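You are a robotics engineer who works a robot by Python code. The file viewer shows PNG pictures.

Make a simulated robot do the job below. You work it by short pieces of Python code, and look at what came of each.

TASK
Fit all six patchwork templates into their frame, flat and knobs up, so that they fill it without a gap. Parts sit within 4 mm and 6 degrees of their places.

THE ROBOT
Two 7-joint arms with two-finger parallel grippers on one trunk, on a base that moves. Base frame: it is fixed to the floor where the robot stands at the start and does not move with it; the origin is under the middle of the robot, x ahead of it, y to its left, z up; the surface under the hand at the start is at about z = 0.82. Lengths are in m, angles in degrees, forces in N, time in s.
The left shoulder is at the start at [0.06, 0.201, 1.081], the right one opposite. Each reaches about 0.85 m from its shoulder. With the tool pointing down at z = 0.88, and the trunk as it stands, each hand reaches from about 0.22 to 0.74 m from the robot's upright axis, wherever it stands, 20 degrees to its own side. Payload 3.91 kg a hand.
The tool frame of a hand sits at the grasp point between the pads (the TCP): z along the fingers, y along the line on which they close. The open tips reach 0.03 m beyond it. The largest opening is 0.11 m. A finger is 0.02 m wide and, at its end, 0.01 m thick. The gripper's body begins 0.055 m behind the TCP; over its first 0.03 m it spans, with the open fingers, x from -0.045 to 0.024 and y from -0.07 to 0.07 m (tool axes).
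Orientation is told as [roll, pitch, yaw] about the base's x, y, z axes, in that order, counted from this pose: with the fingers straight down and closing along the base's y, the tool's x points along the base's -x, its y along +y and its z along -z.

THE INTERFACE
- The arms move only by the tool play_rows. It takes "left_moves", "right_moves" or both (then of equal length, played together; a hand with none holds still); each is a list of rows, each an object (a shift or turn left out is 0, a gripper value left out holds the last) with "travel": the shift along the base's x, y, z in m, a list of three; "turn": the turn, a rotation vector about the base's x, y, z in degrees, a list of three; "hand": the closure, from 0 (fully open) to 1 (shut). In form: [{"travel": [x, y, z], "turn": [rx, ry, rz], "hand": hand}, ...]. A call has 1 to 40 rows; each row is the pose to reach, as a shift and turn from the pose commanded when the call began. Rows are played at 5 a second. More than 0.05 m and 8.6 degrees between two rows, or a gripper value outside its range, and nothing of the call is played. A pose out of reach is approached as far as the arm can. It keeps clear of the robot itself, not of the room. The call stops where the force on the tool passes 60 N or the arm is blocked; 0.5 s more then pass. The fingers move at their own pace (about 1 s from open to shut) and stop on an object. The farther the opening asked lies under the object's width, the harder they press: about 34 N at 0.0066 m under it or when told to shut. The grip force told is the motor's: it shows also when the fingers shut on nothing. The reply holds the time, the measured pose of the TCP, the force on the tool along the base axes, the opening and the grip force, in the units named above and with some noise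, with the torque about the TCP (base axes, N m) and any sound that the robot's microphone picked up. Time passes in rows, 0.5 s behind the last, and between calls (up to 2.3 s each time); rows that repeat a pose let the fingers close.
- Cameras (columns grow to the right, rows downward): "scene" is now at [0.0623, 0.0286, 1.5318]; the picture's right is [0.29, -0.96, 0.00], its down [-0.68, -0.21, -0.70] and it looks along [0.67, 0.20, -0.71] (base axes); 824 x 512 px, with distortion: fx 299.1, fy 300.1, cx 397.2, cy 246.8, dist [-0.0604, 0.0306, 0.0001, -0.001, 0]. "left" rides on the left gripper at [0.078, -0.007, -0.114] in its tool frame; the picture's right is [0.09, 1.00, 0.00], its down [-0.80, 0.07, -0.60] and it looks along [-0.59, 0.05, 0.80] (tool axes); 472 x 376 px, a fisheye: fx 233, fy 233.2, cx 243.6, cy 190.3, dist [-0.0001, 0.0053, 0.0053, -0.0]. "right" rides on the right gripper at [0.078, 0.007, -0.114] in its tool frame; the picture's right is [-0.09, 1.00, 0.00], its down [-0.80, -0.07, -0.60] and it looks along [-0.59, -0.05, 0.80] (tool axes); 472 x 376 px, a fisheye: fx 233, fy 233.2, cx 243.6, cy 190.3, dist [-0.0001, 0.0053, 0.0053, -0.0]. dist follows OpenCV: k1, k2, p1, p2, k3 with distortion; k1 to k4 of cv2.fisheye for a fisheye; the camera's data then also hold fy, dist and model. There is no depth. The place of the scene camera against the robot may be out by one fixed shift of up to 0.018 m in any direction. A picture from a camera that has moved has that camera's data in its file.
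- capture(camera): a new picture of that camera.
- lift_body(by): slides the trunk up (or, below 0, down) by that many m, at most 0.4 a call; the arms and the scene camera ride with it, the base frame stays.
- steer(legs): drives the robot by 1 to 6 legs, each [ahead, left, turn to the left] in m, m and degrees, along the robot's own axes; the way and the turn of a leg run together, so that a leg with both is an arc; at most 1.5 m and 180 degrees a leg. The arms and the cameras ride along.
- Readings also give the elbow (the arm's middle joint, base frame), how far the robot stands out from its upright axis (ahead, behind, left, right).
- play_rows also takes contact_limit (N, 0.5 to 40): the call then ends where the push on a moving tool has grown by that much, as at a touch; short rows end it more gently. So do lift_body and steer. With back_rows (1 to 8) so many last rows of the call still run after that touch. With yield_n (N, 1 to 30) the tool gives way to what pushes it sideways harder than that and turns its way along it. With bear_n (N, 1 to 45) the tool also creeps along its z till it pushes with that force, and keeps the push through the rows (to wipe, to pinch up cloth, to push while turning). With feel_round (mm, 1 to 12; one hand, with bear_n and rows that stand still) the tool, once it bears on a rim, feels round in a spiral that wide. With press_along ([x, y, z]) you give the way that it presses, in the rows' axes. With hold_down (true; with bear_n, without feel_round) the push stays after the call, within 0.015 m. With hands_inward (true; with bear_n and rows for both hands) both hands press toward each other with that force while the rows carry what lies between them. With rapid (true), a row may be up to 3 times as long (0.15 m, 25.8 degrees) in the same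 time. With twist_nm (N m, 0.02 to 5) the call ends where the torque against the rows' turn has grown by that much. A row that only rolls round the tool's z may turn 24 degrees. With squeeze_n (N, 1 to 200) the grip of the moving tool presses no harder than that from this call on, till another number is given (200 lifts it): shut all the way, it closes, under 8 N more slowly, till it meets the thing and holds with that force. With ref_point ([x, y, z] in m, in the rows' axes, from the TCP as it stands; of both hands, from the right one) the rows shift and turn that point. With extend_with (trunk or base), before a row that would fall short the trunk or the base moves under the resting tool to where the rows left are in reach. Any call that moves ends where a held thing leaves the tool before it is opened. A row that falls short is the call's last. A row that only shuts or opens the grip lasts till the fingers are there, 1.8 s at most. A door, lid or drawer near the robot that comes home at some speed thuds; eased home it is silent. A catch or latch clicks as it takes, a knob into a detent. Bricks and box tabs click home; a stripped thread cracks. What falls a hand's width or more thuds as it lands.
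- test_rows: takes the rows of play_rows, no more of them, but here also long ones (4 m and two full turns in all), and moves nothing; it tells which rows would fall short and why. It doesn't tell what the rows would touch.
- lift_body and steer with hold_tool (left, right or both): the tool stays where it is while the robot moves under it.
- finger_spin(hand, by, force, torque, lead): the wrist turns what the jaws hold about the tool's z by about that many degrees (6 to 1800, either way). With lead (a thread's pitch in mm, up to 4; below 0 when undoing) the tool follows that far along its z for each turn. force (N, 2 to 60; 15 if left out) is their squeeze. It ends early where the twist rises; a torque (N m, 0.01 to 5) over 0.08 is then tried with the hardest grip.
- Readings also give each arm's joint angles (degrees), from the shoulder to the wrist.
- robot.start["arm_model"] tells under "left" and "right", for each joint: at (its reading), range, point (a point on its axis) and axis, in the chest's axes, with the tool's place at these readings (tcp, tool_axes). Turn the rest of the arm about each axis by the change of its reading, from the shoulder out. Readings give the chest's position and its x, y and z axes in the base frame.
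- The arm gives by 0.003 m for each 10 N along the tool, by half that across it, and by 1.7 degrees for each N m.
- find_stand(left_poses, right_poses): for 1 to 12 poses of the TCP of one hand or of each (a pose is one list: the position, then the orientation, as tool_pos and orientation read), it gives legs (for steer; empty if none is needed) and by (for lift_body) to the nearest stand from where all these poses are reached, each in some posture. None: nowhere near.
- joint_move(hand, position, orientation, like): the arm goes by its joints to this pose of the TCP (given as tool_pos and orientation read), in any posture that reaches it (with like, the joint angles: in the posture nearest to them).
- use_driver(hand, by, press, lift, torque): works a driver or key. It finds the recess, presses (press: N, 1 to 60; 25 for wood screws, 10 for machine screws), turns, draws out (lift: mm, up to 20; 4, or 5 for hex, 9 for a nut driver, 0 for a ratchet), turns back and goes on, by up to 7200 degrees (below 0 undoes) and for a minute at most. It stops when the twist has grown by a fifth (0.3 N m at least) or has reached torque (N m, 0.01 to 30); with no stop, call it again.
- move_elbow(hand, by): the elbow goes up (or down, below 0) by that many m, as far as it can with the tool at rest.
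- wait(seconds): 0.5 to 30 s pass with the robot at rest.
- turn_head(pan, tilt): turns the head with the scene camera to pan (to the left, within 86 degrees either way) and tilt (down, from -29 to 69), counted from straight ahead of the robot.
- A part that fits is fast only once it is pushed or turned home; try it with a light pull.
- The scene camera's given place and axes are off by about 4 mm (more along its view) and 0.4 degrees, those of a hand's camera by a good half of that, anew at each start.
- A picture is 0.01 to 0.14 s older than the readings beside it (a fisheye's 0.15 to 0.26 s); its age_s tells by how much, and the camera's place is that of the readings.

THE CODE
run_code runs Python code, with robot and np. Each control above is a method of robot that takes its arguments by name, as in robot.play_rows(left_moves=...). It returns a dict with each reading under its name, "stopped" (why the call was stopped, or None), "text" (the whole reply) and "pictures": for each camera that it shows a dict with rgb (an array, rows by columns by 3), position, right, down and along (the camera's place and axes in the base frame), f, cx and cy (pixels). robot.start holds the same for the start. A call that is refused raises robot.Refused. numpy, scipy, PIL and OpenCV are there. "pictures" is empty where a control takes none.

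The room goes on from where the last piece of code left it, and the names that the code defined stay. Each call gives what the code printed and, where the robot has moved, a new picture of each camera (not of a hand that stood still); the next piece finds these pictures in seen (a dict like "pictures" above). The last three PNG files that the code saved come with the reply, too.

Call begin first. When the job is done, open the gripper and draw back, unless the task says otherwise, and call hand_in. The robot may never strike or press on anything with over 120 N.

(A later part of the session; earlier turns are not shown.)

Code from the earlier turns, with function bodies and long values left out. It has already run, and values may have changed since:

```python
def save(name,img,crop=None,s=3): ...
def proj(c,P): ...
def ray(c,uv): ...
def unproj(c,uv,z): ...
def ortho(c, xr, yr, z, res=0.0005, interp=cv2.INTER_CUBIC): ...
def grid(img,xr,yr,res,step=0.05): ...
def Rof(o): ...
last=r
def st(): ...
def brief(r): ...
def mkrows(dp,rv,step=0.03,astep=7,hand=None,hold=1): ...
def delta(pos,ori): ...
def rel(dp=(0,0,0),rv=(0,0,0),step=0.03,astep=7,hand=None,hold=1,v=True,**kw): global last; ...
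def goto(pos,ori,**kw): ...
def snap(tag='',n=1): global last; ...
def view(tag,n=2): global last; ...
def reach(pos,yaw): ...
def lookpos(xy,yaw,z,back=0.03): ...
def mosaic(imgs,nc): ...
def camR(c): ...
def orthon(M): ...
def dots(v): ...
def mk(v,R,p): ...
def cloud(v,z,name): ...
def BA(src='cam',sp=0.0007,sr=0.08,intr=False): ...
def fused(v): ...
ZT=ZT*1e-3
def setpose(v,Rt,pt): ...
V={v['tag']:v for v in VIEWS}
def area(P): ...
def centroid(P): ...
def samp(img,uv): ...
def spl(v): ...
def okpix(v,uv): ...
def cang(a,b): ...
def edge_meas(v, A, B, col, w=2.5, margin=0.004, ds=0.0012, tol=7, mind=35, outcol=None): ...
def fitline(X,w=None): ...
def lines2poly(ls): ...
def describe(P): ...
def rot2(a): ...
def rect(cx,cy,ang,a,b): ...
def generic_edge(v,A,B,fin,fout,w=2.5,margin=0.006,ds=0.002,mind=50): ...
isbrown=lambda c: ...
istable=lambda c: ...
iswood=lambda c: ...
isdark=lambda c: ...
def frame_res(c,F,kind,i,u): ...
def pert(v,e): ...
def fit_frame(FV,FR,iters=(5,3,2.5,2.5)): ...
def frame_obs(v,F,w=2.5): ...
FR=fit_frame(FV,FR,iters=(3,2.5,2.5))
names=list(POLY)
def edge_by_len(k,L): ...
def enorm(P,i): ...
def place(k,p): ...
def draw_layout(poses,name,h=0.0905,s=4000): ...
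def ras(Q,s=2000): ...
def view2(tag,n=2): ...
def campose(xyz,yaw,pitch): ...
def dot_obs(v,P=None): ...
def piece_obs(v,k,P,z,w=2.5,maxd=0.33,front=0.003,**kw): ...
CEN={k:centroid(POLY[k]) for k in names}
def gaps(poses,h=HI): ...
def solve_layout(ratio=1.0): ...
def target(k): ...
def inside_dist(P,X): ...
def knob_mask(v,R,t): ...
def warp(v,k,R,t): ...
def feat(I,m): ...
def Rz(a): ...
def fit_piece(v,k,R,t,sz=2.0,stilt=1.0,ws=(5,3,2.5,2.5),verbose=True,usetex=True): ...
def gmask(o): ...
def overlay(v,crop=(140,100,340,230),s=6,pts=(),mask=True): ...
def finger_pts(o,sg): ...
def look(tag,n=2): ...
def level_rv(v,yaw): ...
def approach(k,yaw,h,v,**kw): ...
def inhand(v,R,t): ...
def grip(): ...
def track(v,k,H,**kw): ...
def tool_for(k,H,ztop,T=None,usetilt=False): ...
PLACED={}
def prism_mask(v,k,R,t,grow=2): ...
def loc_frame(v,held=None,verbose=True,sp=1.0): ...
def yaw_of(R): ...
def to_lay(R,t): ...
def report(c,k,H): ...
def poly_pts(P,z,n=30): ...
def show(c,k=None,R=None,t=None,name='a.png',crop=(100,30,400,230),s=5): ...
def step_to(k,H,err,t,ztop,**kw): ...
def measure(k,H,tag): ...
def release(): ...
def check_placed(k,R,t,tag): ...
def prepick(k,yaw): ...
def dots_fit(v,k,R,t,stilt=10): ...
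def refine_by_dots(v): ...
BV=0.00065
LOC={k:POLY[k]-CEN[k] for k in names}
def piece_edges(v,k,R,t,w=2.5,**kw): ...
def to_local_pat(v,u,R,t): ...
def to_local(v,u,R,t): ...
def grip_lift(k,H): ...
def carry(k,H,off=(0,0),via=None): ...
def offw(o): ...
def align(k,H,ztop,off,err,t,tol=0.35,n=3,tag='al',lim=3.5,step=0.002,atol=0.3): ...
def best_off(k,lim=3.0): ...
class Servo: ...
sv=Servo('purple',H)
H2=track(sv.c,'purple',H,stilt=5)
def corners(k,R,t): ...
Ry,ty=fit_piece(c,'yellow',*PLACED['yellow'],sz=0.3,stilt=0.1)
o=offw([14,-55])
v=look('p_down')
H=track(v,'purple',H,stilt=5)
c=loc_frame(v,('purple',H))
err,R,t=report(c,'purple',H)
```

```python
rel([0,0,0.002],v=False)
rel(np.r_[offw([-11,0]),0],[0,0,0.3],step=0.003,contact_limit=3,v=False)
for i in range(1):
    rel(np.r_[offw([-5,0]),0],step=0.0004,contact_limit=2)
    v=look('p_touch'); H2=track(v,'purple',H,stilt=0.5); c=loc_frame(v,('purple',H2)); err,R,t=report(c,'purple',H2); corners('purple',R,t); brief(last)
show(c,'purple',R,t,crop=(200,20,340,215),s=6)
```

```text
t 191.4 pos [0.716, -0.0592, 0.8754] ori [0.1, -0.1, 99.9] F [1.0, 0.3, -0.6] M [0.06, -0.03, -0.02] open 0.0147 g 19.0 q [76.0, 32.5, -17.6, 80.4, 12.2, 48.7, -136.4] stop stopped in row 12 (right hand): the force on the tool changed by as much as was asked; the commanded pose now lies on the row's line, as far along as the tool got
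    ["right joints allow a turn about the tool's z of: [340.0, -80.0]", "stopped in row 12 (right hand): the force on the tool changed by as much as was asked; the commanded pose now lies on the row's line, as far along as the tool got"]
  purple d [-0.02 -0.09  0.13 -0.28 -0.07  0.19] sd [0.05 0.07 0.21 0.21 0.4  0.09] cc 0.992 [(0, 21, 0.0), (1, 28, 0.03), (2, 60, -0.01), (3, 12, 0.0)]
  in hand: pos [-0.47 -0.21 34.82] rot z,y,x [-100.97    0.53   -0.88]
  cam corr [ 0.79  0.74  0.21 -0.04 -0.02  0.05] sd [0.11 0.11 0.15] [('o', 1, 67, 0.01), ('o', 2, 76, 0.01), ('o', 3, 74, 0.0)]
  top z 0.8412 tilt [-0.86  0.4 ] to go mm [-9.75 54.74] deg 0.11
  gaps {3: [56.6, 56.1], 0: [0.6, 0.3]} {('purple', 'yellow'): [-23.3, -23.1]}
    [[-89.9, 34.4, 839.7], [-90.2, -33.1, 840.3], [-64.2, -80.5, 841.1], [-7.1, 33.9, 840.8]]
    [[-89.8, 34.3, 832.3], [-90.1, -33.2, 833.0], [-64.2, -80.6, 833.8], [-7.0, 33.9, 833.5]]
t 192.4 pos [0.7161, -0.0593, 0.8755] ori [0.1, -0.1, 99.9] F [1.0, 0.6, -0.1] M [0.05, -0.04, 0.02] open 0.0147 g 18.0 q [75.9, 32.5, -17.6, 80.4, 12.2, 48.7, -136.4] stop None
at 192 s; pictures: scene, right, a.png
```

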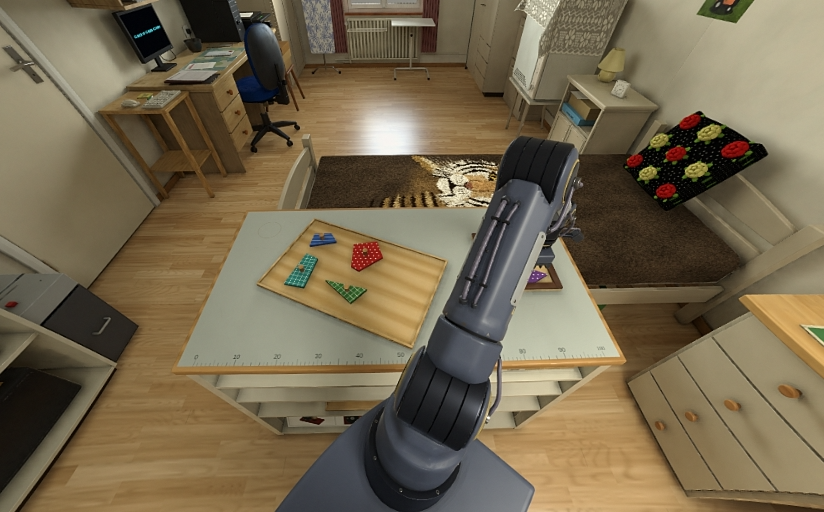

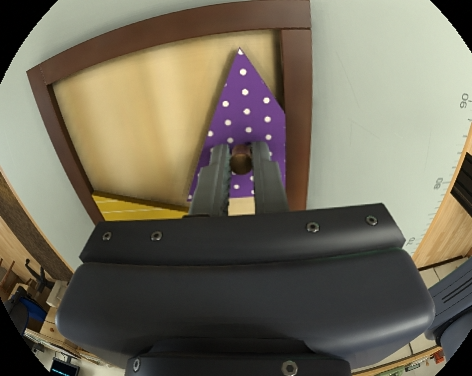

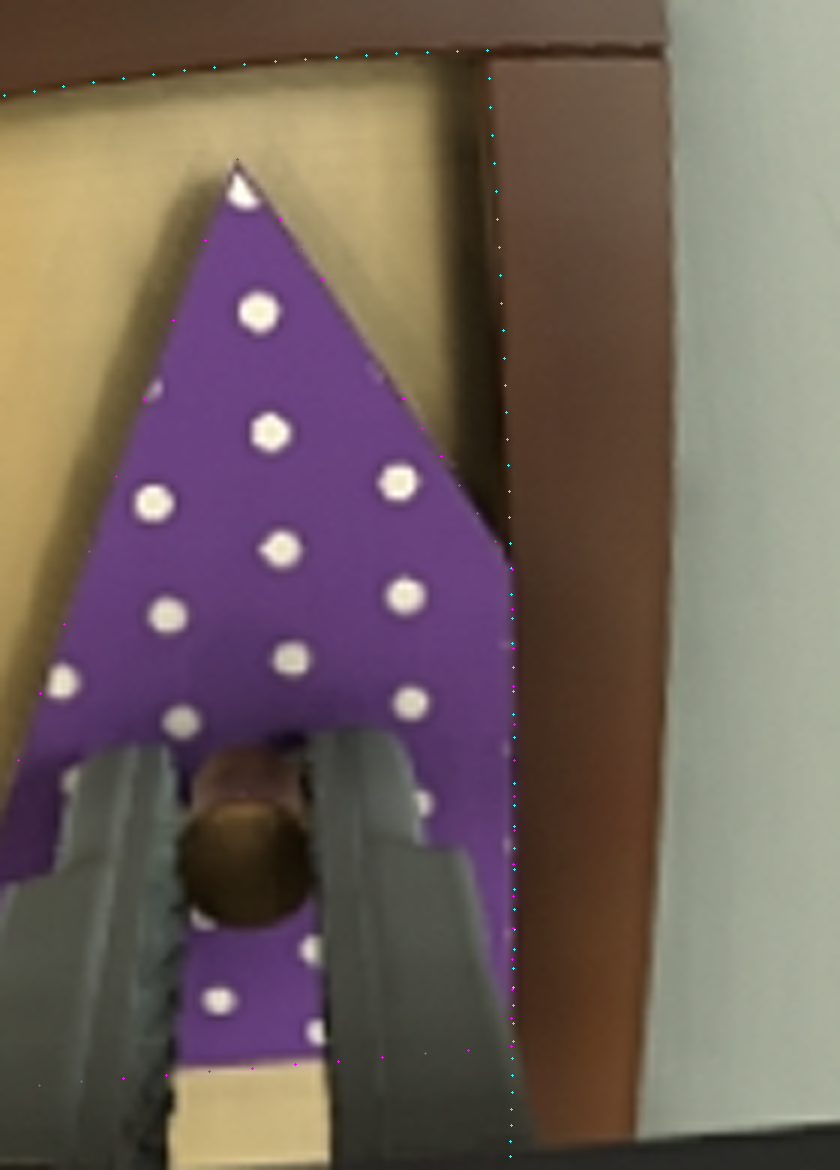

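```python
rel(np.r_[offw([4,0]),0],step=0.002,v=False)
rel([0,0,0.015],step=0.004,hold=0,v=False); rel([0,0,0.05],step=0.015,v=False)
p,o=tool_for('purple',H,ZT+0.065,T=np.r_[CEN['purple'],0]); goto(p,o,step=0.025,astep=6,v=False)
p,o=tool_for('purple',H,ZT+0.008,T=np.r_[CEN['purple'],0]); goto(p,o,step=0.01)
rel([0,0,-0.011],step=0.0009,contact_limit=3.5)
v=look('p_tray'); H=track(v,'purple',H,stilt=1); print(v['pt']+v['Rt']@H[1])
```

```text
t 200.7 pos [0.6971, 0.2664, 0.8767] ori [-0.2, 0.1, 101.4] F [-0.1, -0.2, -0.4] M [-0.01, 0.01, 0.02] open 0.0147 g 18.2 q [33.4, 29.6, -15.9, 98.3, -9.7, 38.5, -81.4] stop None
    ["right joints allow a turn about the tool's z of: [310.0, -120.0]"]
t 203.5 pos [0.6969, 0.2668, 0.8706] ori [-0.2, 0.1, 101.4] F [0.0, 0.7, -1.2] M [0.0, 0.0, -0.01] open 0.0147 g 18.3 q [33.7, 30.4, -15.8, 98.4, -9.7, 37.6, -81.4] stop stopped in row 11 (right hand): the force on the tool changed by as much as was asked; the commanded pose now lies on the row's line, as far along as the tool got
    ["right joints allow a turn about the tool's z of: [310.0, -120.0]", "stopped in row 11 (right hand): the force on the tool changed by as much as was asked; the commanded pose now lies on the row's line, as far along as the tool got"]
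  purple d [-0.05  0.07 -0.02 -0.06  1.05  0.26] sd [0.06 0.11 0.27 0.22 0.75 0.1 ] cc 0.995 [(0, 21, 0.03), (2, 61, 0.0), (3, 12, -0.0)]
  in hand: pos [-0.63 -0.21 34.97] rot z,y,x [-1.009e+02  1.000e-01  1.800e-01]
[0.69719878 0.26729889 0.83480718]
at 204 s; pictures: scene, right
```

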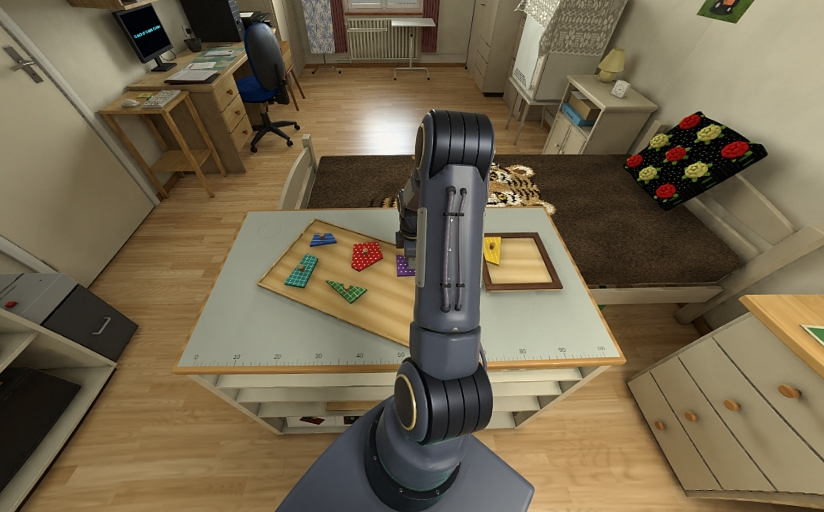

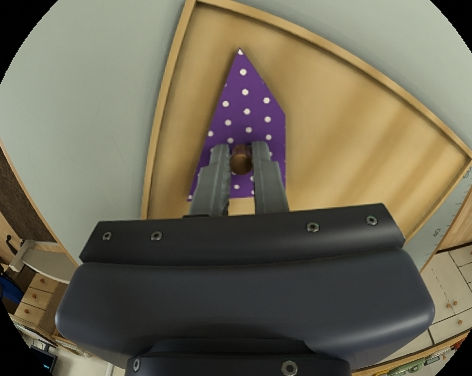

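```python
CUR={k:(np.eye(3),np.r_[CEN[k],ZT]) for k in names}
CUR['purple']=(Rz(yaw_of(v['Rt']@H[0])),np.r_[(v['pt']+v['Rt']@H[1])[:2],ZT])
release()
HI=0.0901
_g=gaps
def gaps(poses,h=None): return _g(poses,HI)
LAY=solve_layout(0.2)
def prepick(k,yaw,R0=None,t0_=None):
    if R0 is None: R0,t0_=CUR[k]
    goto(np.r_[t0_[:2],0.93],yaw,step=0.03,astep=8,hand=0.62,v=False)
    goto(np.r_[t0_[:2],t0_[2]+0.065],yaw,step=0.01,v=False)
    v=look(k+'_pre'); R,t=fit_piece(v,k,R0,t0_,stilt=0.1)
    assert np.linalg.norm((t-v['pt'])[:2])<0.006
    rel(t+[0,0,0.042]-v['pt'],level_rv(v,yaw),step=0.005,contact_limit=5,v=False)
    v=look(k+'_pre2'); R,t=fit_piece(v,k,R0,t0_,stilt=0.1)
    d=t+[0,0,0.034]-v['pt']; d[:2]*=0.7
    rel(d,level_rv(v,yaw)*0.5,step=0.003,contact_limit=5)
    v=look(k+'_pre3'); R,t=fit_piece(v,k,R0,t0_,stilt=0.1)
    return v,inhand(v,R,t)
goto([0.64,0.35,0.94],-25,astep=8,v=False)
print(reach(np.r_[CEN['green'],0.868],-154))
v,H=prepick('green',-154)
```

```text
t 209.8 pos [0.6963, 0.266, 0.9258] ori [-0.1, -0.4, 101.3] F [0.6, -0.7, 0.6] M [0.04, -0.02, 0.01] open 0.0374 g 0.0 q [31.7, 23.3, -15.7, 97.7, -10.5, 45.6, -81.0] stop None
    ["right joints allow a turn about the tool's z of: [310.0, -100.0]"]
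gap 1.4725244325402307 rms 0.1353094366065717
every row is in reach
  green d [ 0.12  0.62 -0.05  0.01  0.01 -0.05] sd [0.22 0.08 0.47 0.1  0.1  0.1 ] cc 0.994 [(2, 28, 0.0)]
  green d [ 0.36  0.36  0.36  0.01  0.   -0.11] sd [0.24 0.09 0.47 0.1  0.1  0.15] cc 0.992 [(2, 19, -0.03)]
t 223.9 pos [0.5862, 0.4301, 0.8676] ori [-0.2, 0.0, -154.1] F [-0.8, 0.0, 0.7] M [-0.03, 0.0, 0.01] open 0.0414 g 0.0 q [-25.2, 56.4, -65.9, 105.1, 48.0, 44.3, 155.8] stop None
    ["right joints allow a turn about the tool's z of: [30.0, -360.0]"]
  green d [ 0.48  1.14  0.37  0.01  0.   -0.23] sd [0.19 0.09 0.29 0.1  0.1  0.14] cc 0.987 [(0, 8, -0.0), (2, 15, 0.0)]
  in hand: pos [-0.56  0.37 32.79] rot z,y,x [ 1.5384e+02 -2.0000e-02  1.9000e-01]
at 225 s; pictures: scene, right
```

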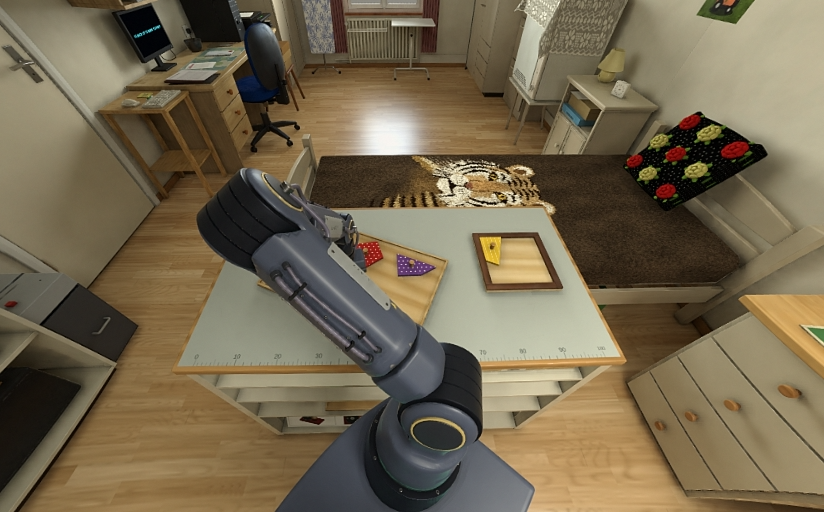

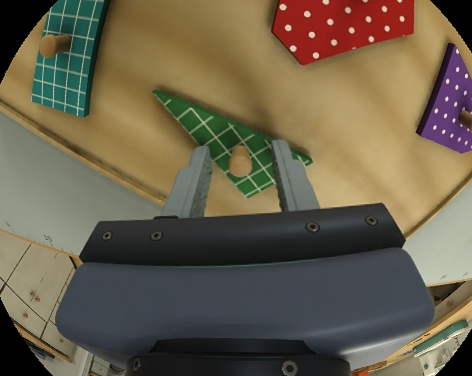

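```python
H0=H
H=grip_lift('green',H)
off=offw([4,4])
c,err,R,t=carry('green',H,off)
corners('green',R,t)
```

```text
t 229.0 pos [0.5853, 0.4297, 0.8654] ori [0.1, -0.1, -153.8] F [-0.4, -0.5, 1.3] M [-0.02, 0.04, 0.02] open 0.0148 g 17.7 q [-25.4, 56.7, -66.0, 105.1, 47.7, 44.3, 155.9] stop None
    ["right joints allow a turn about the tool's z of: [30.0, -360.0]"]
t 231.2 pos [0.5845, 0.4289, 0.9355] ori [0.2, -0.1, -153.8] F [0.8, 0.1, -0.1] M [0.0, -0.01, 0.02] open 0.0148 g 18.0 q [-33.6, 51.3, -75.2, 104.1, 40.5, 53.2, 161.0] stop None
    ["right joints allow a turn about the tool's z of: [30.0, -360.0]"]
  green d [ 0.36 -0.42  0.71  0.92  0.33 -0.25] sd [0.28 0.1  0.54 0.69 0.65 0.33] cc 0.988 [(2, 43, -0.02)]
  in hand: pos [-0.42  0.91 32.08] rot z,y,x [ 1.5359e+02  9.0000e-02 -7.8000e-01]
t 239.0 pos [0.7154, -0.0998, 0.892] ori [0.2, -0.1, -109.4] F [-0.5, -0.4, 0.2] M [-0.01, 0.0, 0.0] open 0.0148 g 17.7 q [63.2, 39.8, -49.0, 75.5, 38.3, 58.8, 53.8] stop None
    ["right joints allow a turn about the tool's z of: [130.0, -280.0]"]
  green d [-0.04 -0.12 -0.42 -0.15 -0.21 -0.01] sd [0.25 0.27 0.7  0.76 0.86 0.43] cc 0.991 []
  in hand: pos [-0.55  0.91 32.5 ] rot z,y,x [ 1.5358e+02  2.0000e-02 -5.3000e-01]
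  cam corr [ 0.06 -0.    0.27 -0.02  0.03 -0.11] sd [0.13 0.12 0.08] [('o', 0, 10, -0.01), ('o', 1, 49, 0.0), ('o', 2, 76, -0.12), ('f', 2, 32, 0.12), ('o', 3, 40, 0.02)]
  top z 0.8596 tilt [ 0.49 -0.18] to go mm [-2.17 -5.44] deg 0.18
  gaps {2: [3.8, 3.5], 0: [5.4, 5.3]} {}
    [[-86.6, -84.7, 859.0], [-27.0, -84.8, 858.5], [-86.3, 23.9, 859.5]]
    [[-86.6, -84.7, 851.6], [-27.0, -84.8, 851.1], [-86.4, 24.0, 852.1]]
at 240 s; pictures: scene, right, a.png
```

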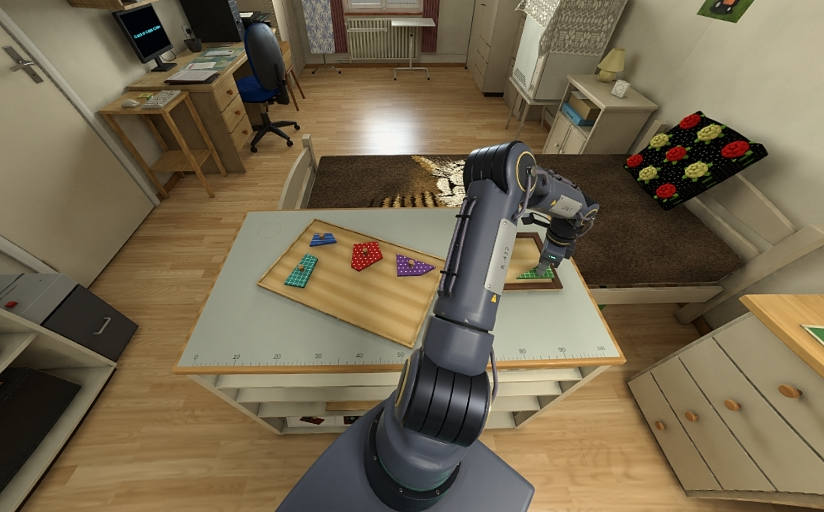

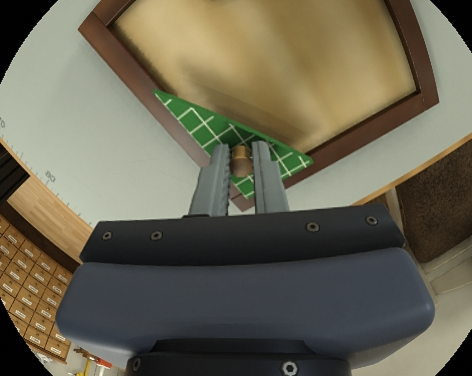

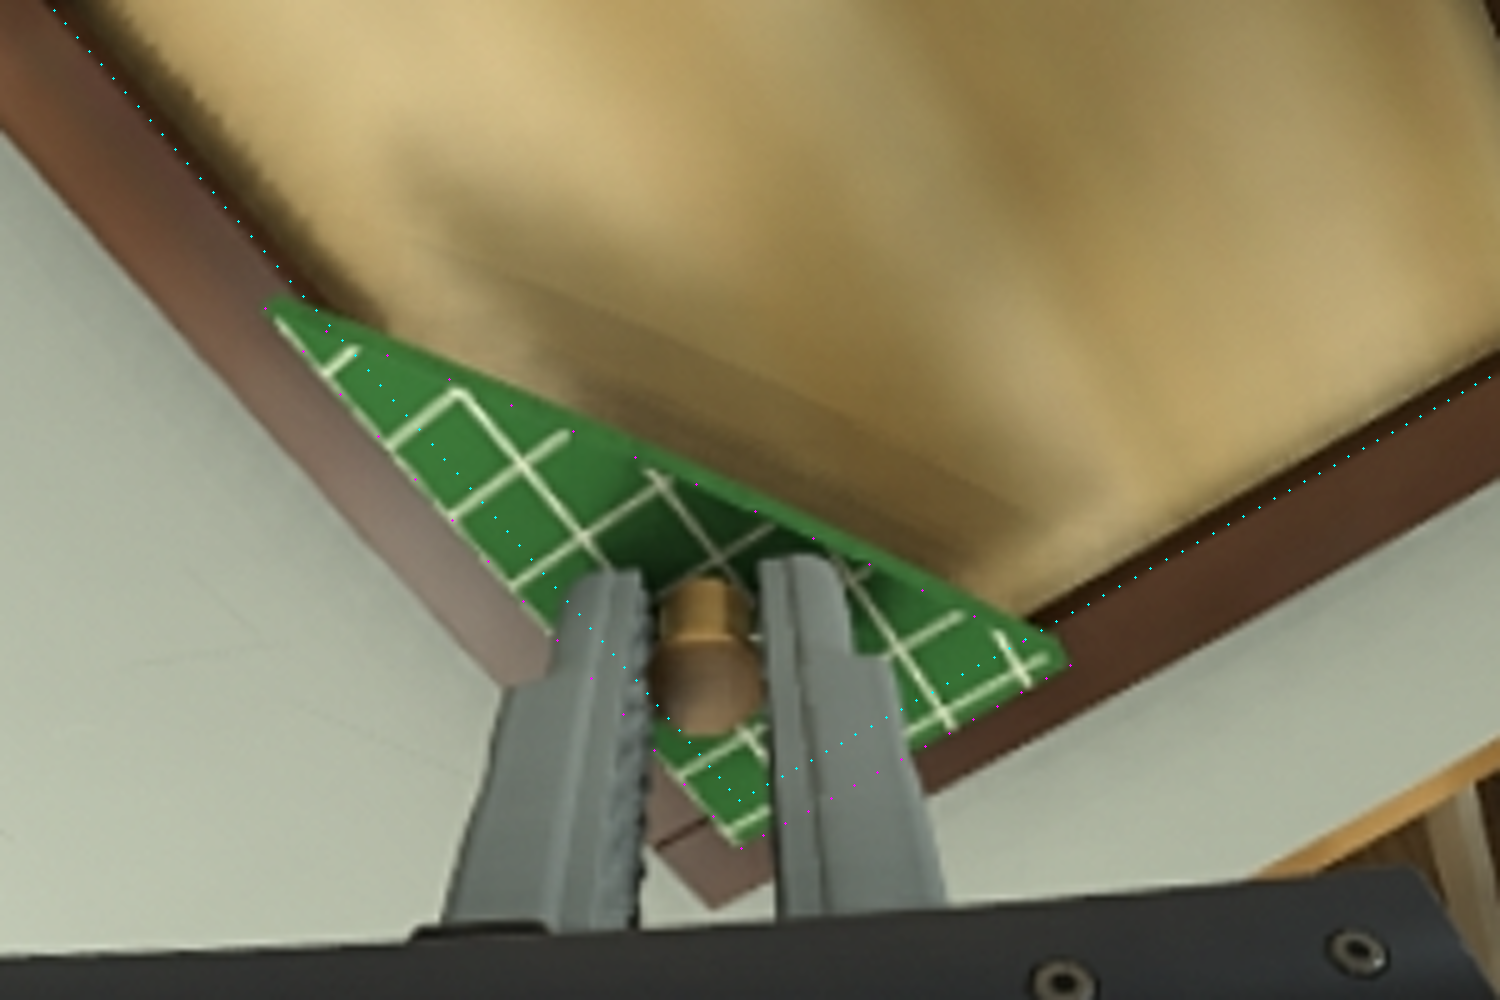

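```python
H=(H[0],np.array([-0.0005,0.0008,0.0324]))
sv=Servo('green',H); sv.obs()
ok=sv.move(offw([4,4]),0.8405,step=0.003)
if ok: ok=sv.move(offw([1.2,1.2]),0.8403,step=0.001)
H2=track(sv.c,'green',H); corners('green',sv.R,sv.t); show(sv.c,'green',sv.R,sv.t)
```

```text
top z 0.8593 tilt [ 0.49 -0.17] to go mm [-2.04 -5.39] deg 0.18
  gaps {2: [3.7, 3.4], 0: [5.4, 5.3]} {}
   pos [ 2.0400e+00  5.3900e+00  8.5933e+02 -1.8000e-01] F [-0.6 -0.2  0.5] aim [ 2.0400e+00  5.3900e+00  8.5933e+02 -1.8000e-01]
  top z 0.8416 tilt [ 0.58 -0.2 ] to go mm [-2.93 -4.11] deg -0.32
  gaps {2: [3.7, 4.4], 0: [3.8, 4.2]} {}
   pos [2.9300e+00 4.1100e+00 8.4163e+02 3.2000e-01] F [ 0.4  0.2 -0.9] aim [3.0700e+00 4.3800e+00 8.4106e+02 1.6000e-01]
  top z 0.8406 tilt [ 0.58 -0.2 ] to go mm [-1.15 -1.51] deg -0.32
  gaps {2: [1.5, 2.1], 0: [1.5, 1.9]} {}
   pos [1.1500e+00 1.5100e+00 8.4055e+02 3.2000e-01] F [ 0.   0.4 -0.1] aim [1.0300e+00 1.4400e+00 8.4038e+02 1.1000e-01]
  green d [ 0.07 -0.1  -0.15 -0.19 -0.23  0.01] sd [0.25 0.27 0.7  0.76 0.86 0.43] cc 0.992 []
  in hand: pos [-0.57  0.9  32.55] rot z,y,x [ 1.536e+02 -1.000e-02 -5.000e-01]
    [[-88.0, -88.6, 839.9], [-28.4, -88.1, 839.3], [-88.6, 20.1, 840.5]]
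    [[-88.0, -88.5, 832.6], [-28.5, -88.1, 832.0], [-88.7, 20.1, 833.1]]
at 246 s; pictures: scene, right, a.png
```

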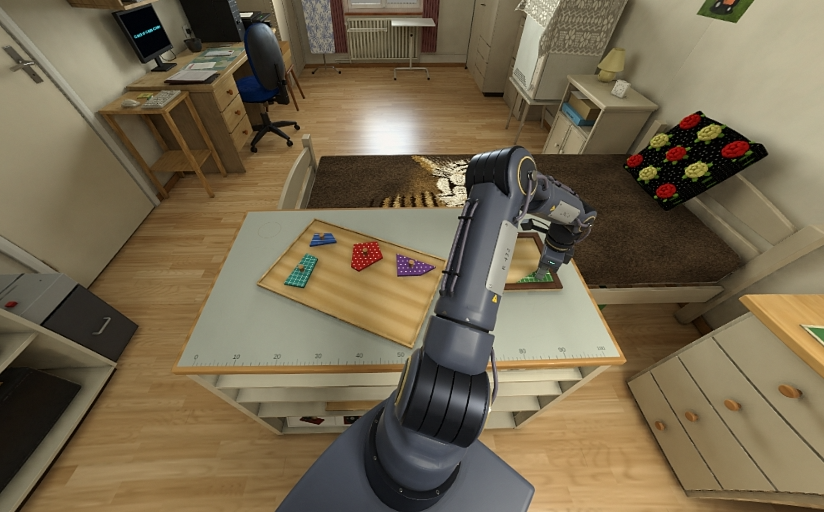

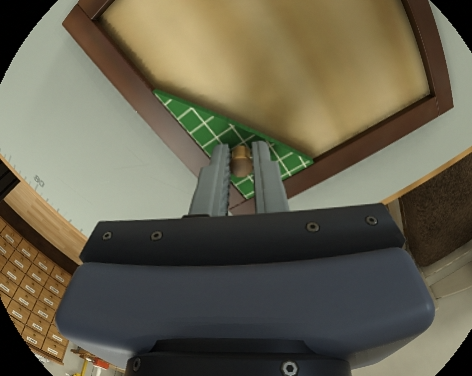

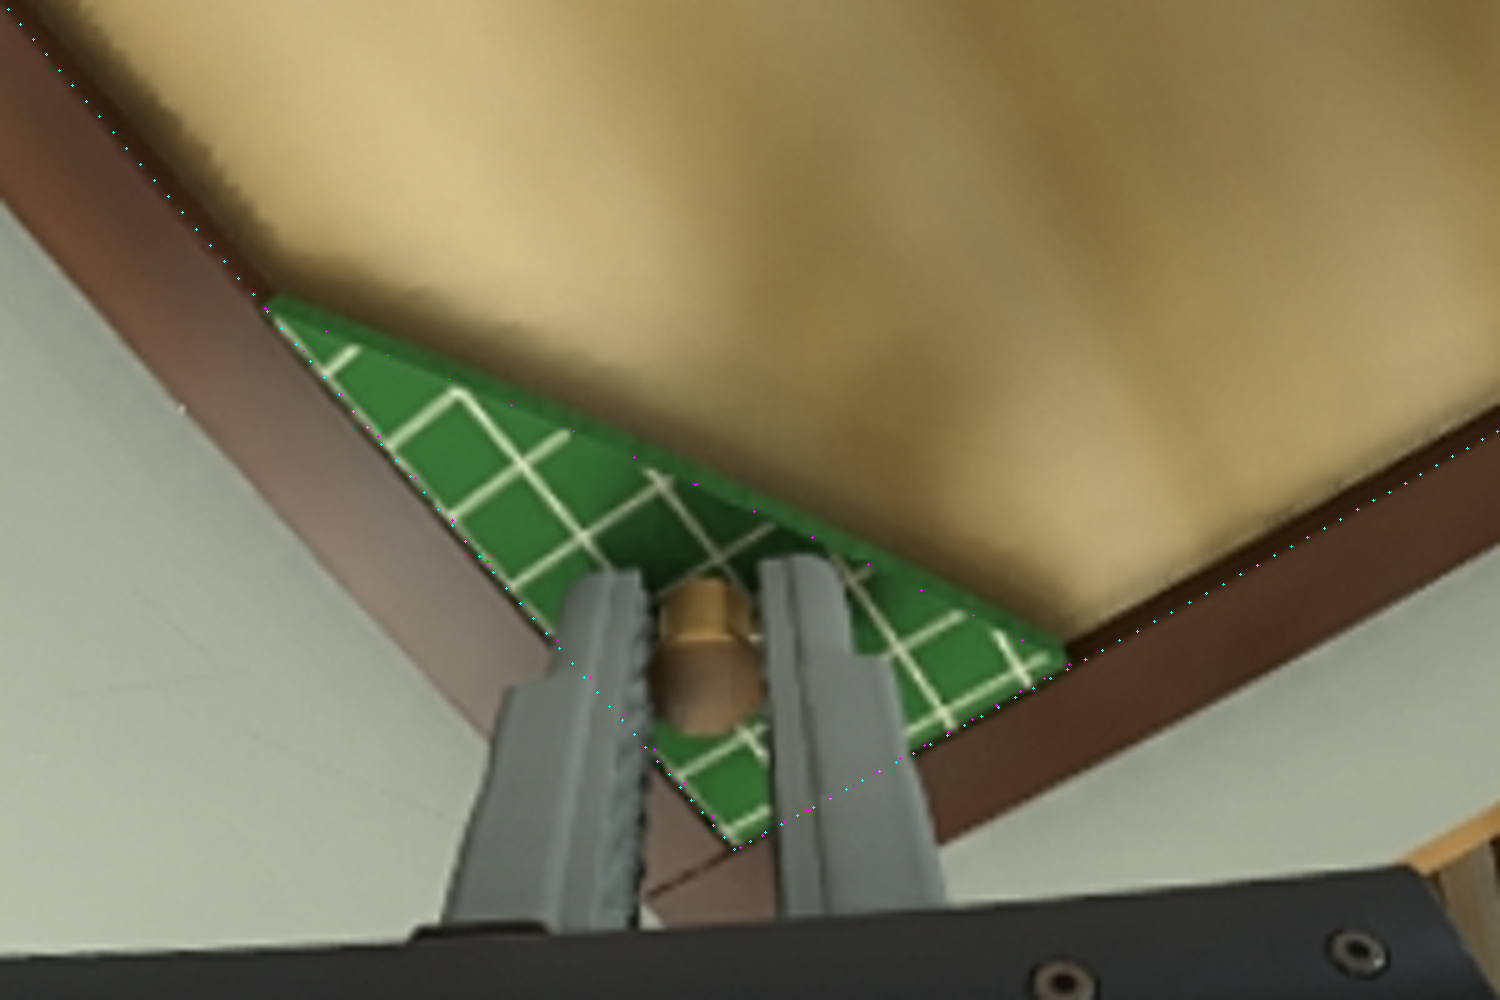

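```python
ok=sv.move(offw([-0.15,-0.15]),0.8396,step=0.0006,lim=3)
def seat(sv,dz=0.0025,lim=4):
    rel([0,0,-dz],step=0.0005,contact_limit=lim,v=False); sv.obs(keep=False)
seat(sv)
H2=track(sv.c,'green',H); corners('green',sv.R,sv.t); show(sv.c,'green',sv.R,sv.t)
```

```text
top z 0.8396 tilt [ 0.53 -0.11] to go mm [-0.4  -0.28] deg -0.27
  gaps {2: [0.6, 1.1], 0: [0.5, 0.8]} {}
   pos [4.0000e-01 2.8000e-01 8.3956e+02 2.7000e-01] F [ 0.1  1.2 -0.8] aim [ 1.0000e-02 -6.0000e-02  8.3959e+02  7.0000e-02]
t 250.0 pos [0.7136, -0.1048, 0.8712] ori [0.2, -0.1, -108.9] F [1.0, 0.9, 0.5] M [-0.01, -0.03, 0.01] open 0.0148 g 17.7 q [65.2, 42.0, -47.4, 75.2, 39.7, 57.0, 52.1] stop stopped in row 6 (right hand): the force on the tool changed by as much as was asked; the commanded pose now lies on the row's line, as far along as the tool got
    ["right joints allow a turn about the tool's z of: [130.0, -280.0]", "stopped in row 6 (right hand): the force on the tool changed by as much as was asked; the commanded pose now lies on the row's line, as far along as the tool got"]
  top z 0.8389 tilt [ 0.53 -0.18] to go mm [-0.19 -0.16] deg -0.34
  gaps {2: [0.2, 1.0], 0: [0.4, 0.8]} {}
   pos [1.9000e-01 1.6000e-01 8.3887e+02 3.4000e-01] F [ 0.7 -0.2  0.1] aim [ 1.0000e-02 -6.0000e-02  8.3959e+02  7.0000e-02]
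  green d [ 0.08 -0.05 -0.12 -0.11 -0.24 -0.5 ] sd [0.25 0.27 0.7  0.76 0.86 0.43] cc 0.992 []
  in hand: pos [-0.52  0.89 32.52] rot z,y,x [ 1.5309e+02  7.0000e-02 -5.2000e-01]
    [[-89.1, -89.7, 838.2], [-29.6, -89.3, 837.7], [-89.9, 18.9, 838.7]]
    [[-89.2, -89.7, 830.9], [-29.6, -89.3, 830.4], [-89.9, 19.0, 831.4]]
at 251 s; pictures: scene, a.png
```

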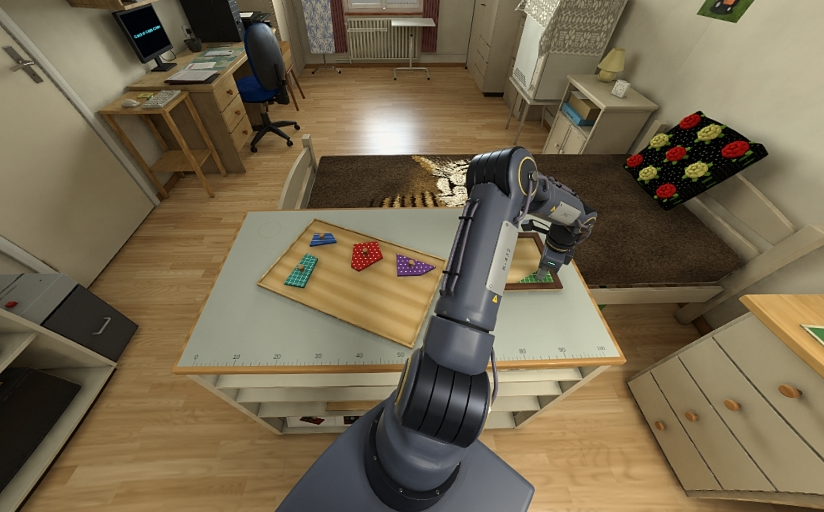

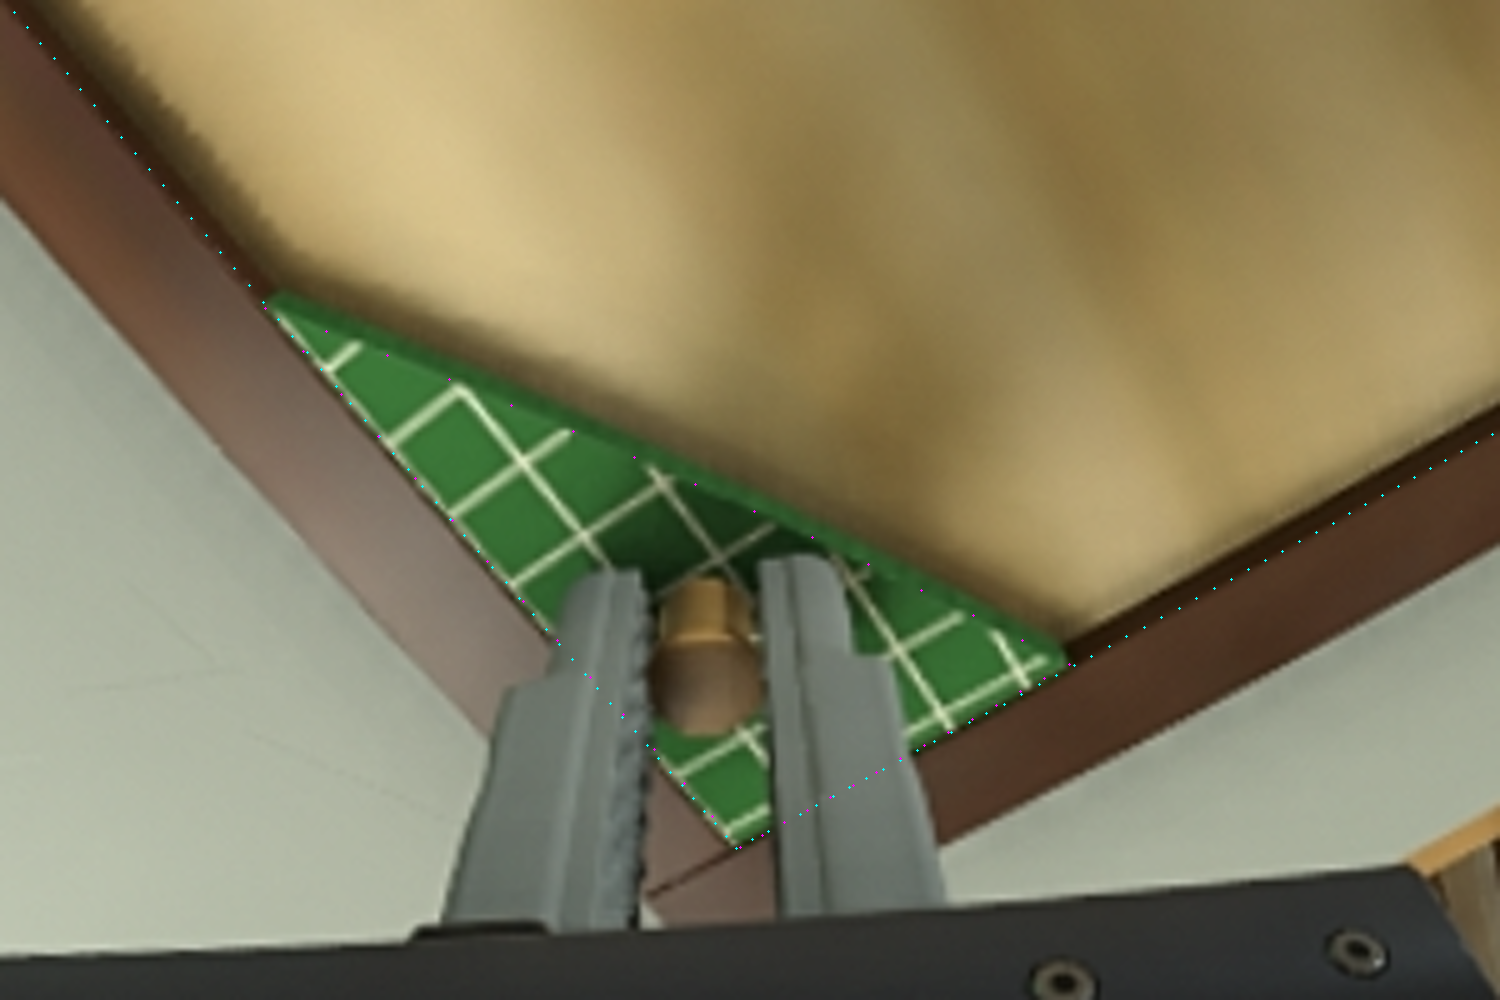

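```python
release()
c=check_placed('green',sv.c['Rt']@H2[0],sv.t,'g_done'); show(c,'green',*PLACED['green'])
```

```text
t 255.8 pos [0.7135, -0.1066, 0.9276] ori [0.4, 0.0, -108.9] F [-0.8, -0.3, -0.2] M [0.02, -0.01, -0.01] open 0.0377 g 0.0 q [63.0, 36.3, -50.2, 74.5, 35.8, 62.5, 54.2] stop None
    ["right joints allow a turn about the tool's z of: [130.0, -250.0]"]
  cam corr [ 0.42  0.17 -0.32 -0.02  0.05 -0.14] sd [0.16 0.15 0.09] [('o', 0, 7, 0.01), ('o', 1, 55, 0.03), ('o', 2, 82, -0.1), ('f', 2, 40, 0.11), ('o', 3, 42, 0.03)]
  green d [ 0.23 -0.18 -0.22  0.03  0.04  0.17] sd [0.12 0.18 0.55 0.44 0.47 0.21] cc 0.993 []
  z 0.8384 tilt [ 0.04 -0.03]
  green d [ 0.03  0.06 -0.03  0.    0.    0.01] sd [0.09 0.1  0.19 0.05 0.05 0.18] cc 0.992 []
  off target mm [0.45 0.04] deg 0.02
  gaps {2: [0.9, 1.0], 0: [0.3, 0.4]} {}
at 257 s; pictures: scene, right, a.png
```

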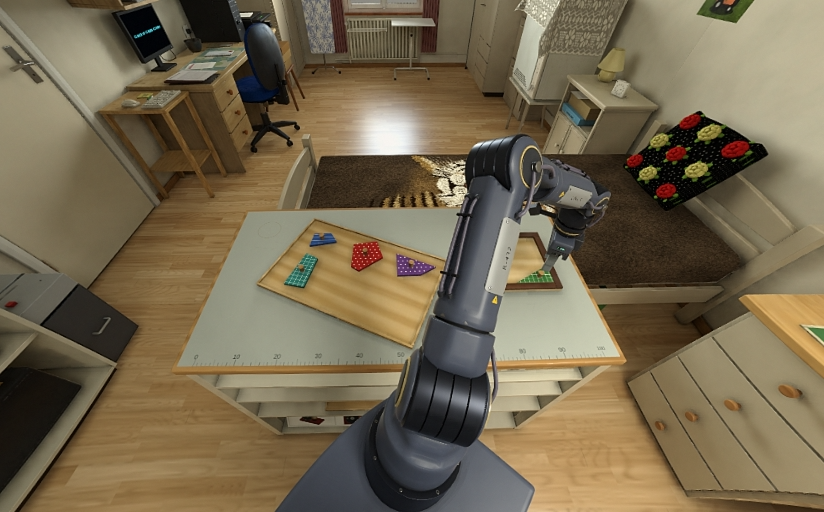

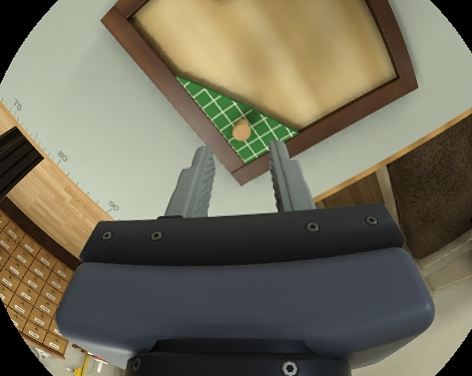

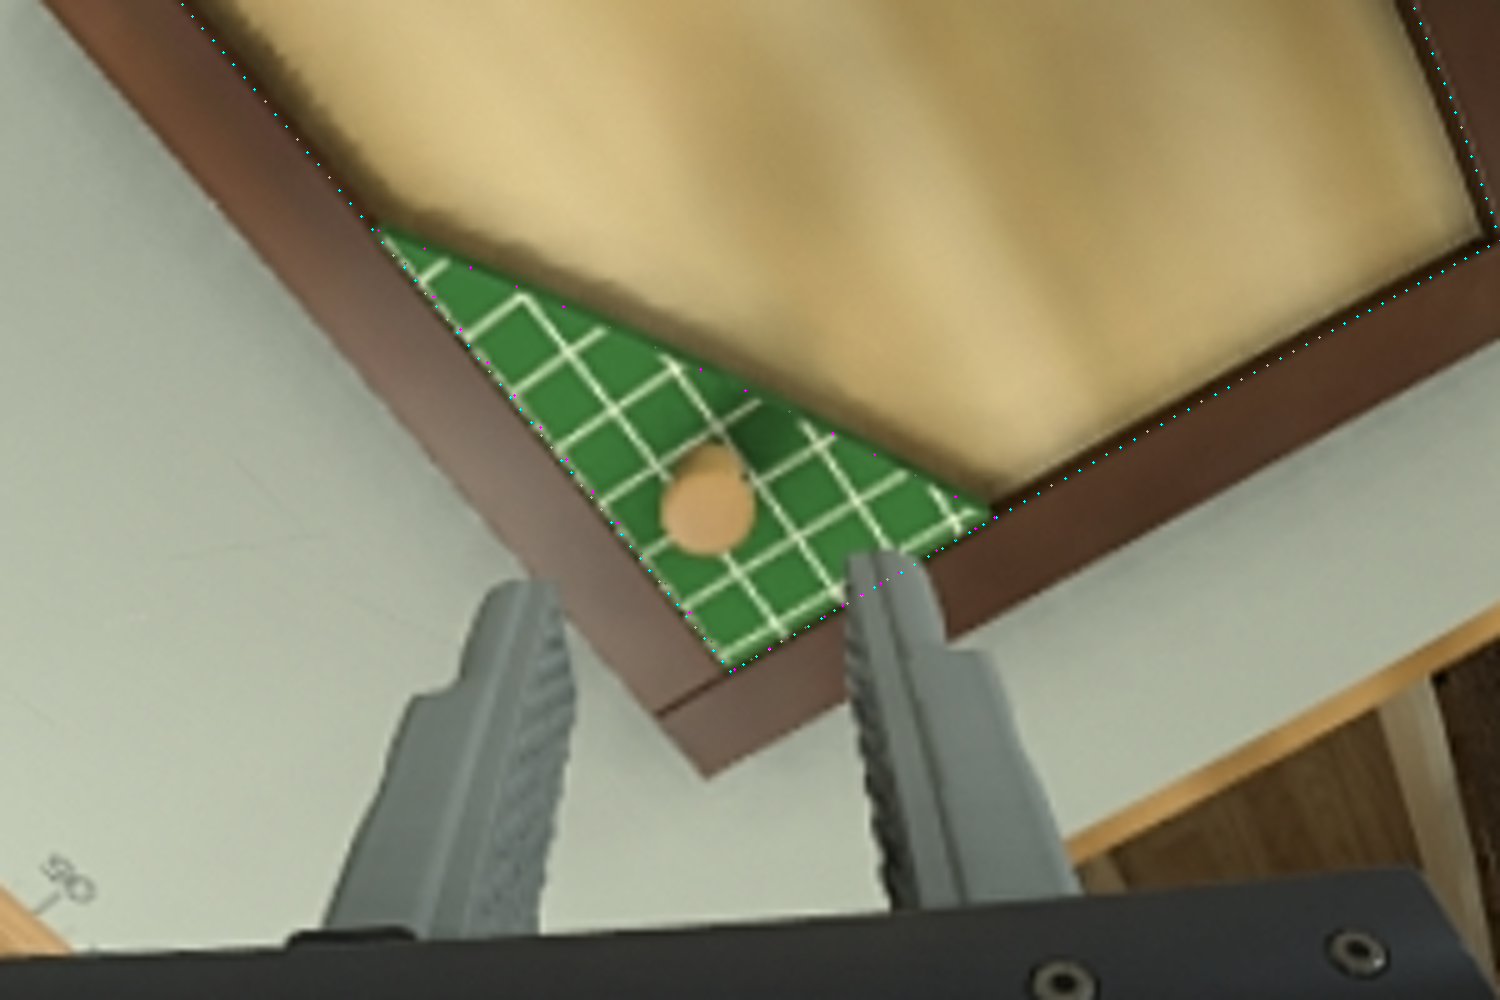

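```python
Ry,ty=PLACED.pop('yellow'); CUR['yellow']=(Rz(yaw_of(Ry)),np.r_[ty[:2],0.8386])
goto([0.76,-0.03,0.95],-25,astep=8,v=False)
v,H=prepick('yellow',60)
c=loc_frame(v,('yellow',H)); err,R,t=report(c,'yellow',H)
```

```text
yellow d [ 1.52 -0.28  0.55 -0.07 -0.05  0.05] sd [0.06 0.07 0.14 0.11 0.11 0.07] cc 0.982 [(0, 22, 0.02), (2, 21, 0.03), (3, 54, -0.07)]
  yellow d [ 0.3   0.15  0.67 -0.13 -0.02  0.04] sd [0.05 0.08 0.13 0.12 0.1  0.06] cc 0.980 [(0, 25, 0.02), (2, 14, 0.03), (3, 51, -0.06)]
t 267.6 pos [0.8028, 0.0256, 0.8728] ori [0.0, -0.2, 59.9] F [-0.7, 0.1, 0.2] M [0.01, 0.03, 0.03] open 0.0418 g 0.1 q [66.1, 39.7, -15.3, 66.6, 6.4, 55.1, -79.6] stop None
    ["right joints allow a turn about the tool's z of: [280.0, -110.0]"]
  yellow d [ 0.42  0.2   0.47 -0.05 -0.04  0.  ] sd [0.06 0.08 0.12 0.09 0.1  0.07] cc 0.976 [(0, 25, 0.03), (2, 12, 0.01), (3, 44, -0.04)]
  in hand: pos [-1.1  -0.56 33.54] rot z,y,x [-1.2e+01  2.0e-01 -1.0e-02]
  cam corr [-0.48 -0.3   0.3   0.04 -0.01 -0.07] sd [0.12 0.1  0.07] [('o', 0, 60, -0.11), ('f', 0, 20, 0.08), ('o', 1, 27, 0.01), ('o', 2, 21, -0.02), ('o', 3, 69, 0.04), ('f', 3, 15, -0.01)]
  top z 0.8394 tilt [-0.05  0.01] to go mm [0.07 0.18] deg 0.06
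  gaps {2: [0.6, 0.5], 3: [0.4, 0.4]} {}
at 269 s; pictures: scene, right
```

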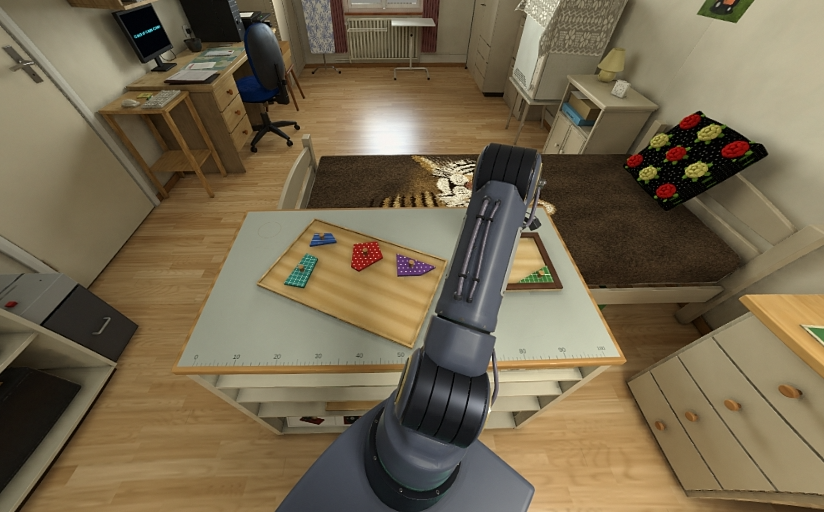

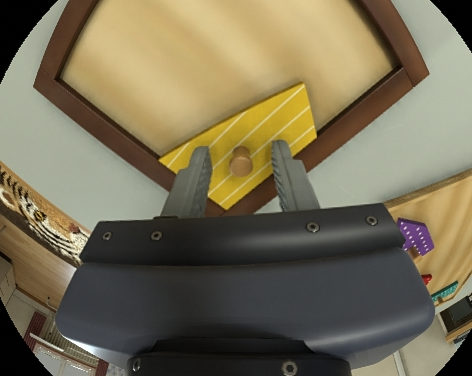

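```python
v=look('y_again'); brief(last)
H=track(v,'yellow',H,stilt=0.3)
c=loc_frame(v,('yellow',H)); err,R,t=report(c,'yellow',H)
print(list(PLACED))
```

```text
t 269.6 pos [0.8028, 0.0256, 0.8729] ori [0.0, -0.2, 59.9] F [0.2, -0.3, 0.0] M [0.0, 0.0, 0.0] open 0.0418 g 0.1 q [66.1, 39.7, -15.3, 66.7, 6.4, 55.1, -79.6] stop None
  yellow d [-0.05  0.05 -0.1  -0.14 -0.13 -0.02] sd [0.07 0.09 0.16 0.13 0.22 0.09] cc 0.978 [(0, 25, 0.02), (2, 12, 0.03), (3, 44, -0.01)]
  in hand: pos [-1.12 -0.49 33.64] rot z,y,x [-12.03   0.25  -0.2 ]
  cam corr [-0.47 -0.32  0.39  0.04 -0.02 -0.08] sd [0.13 0.1  0.07] [('o', 0, 60, -0.11), ('f', 0, 17, 0.11), ('o', 1, 27, 0.01), ('o', 2, 21, -0.04), ('o', 3, 69, 0.02)]
  top z 0.8393 tilt [-0.19  0.16] to go mm [0.1  0.15] deg 0.09
  gaps {2: [0.6, 0.5], 3: [0.4, 0.3]} {}
['green']
at 270 s; pictures: scene
```

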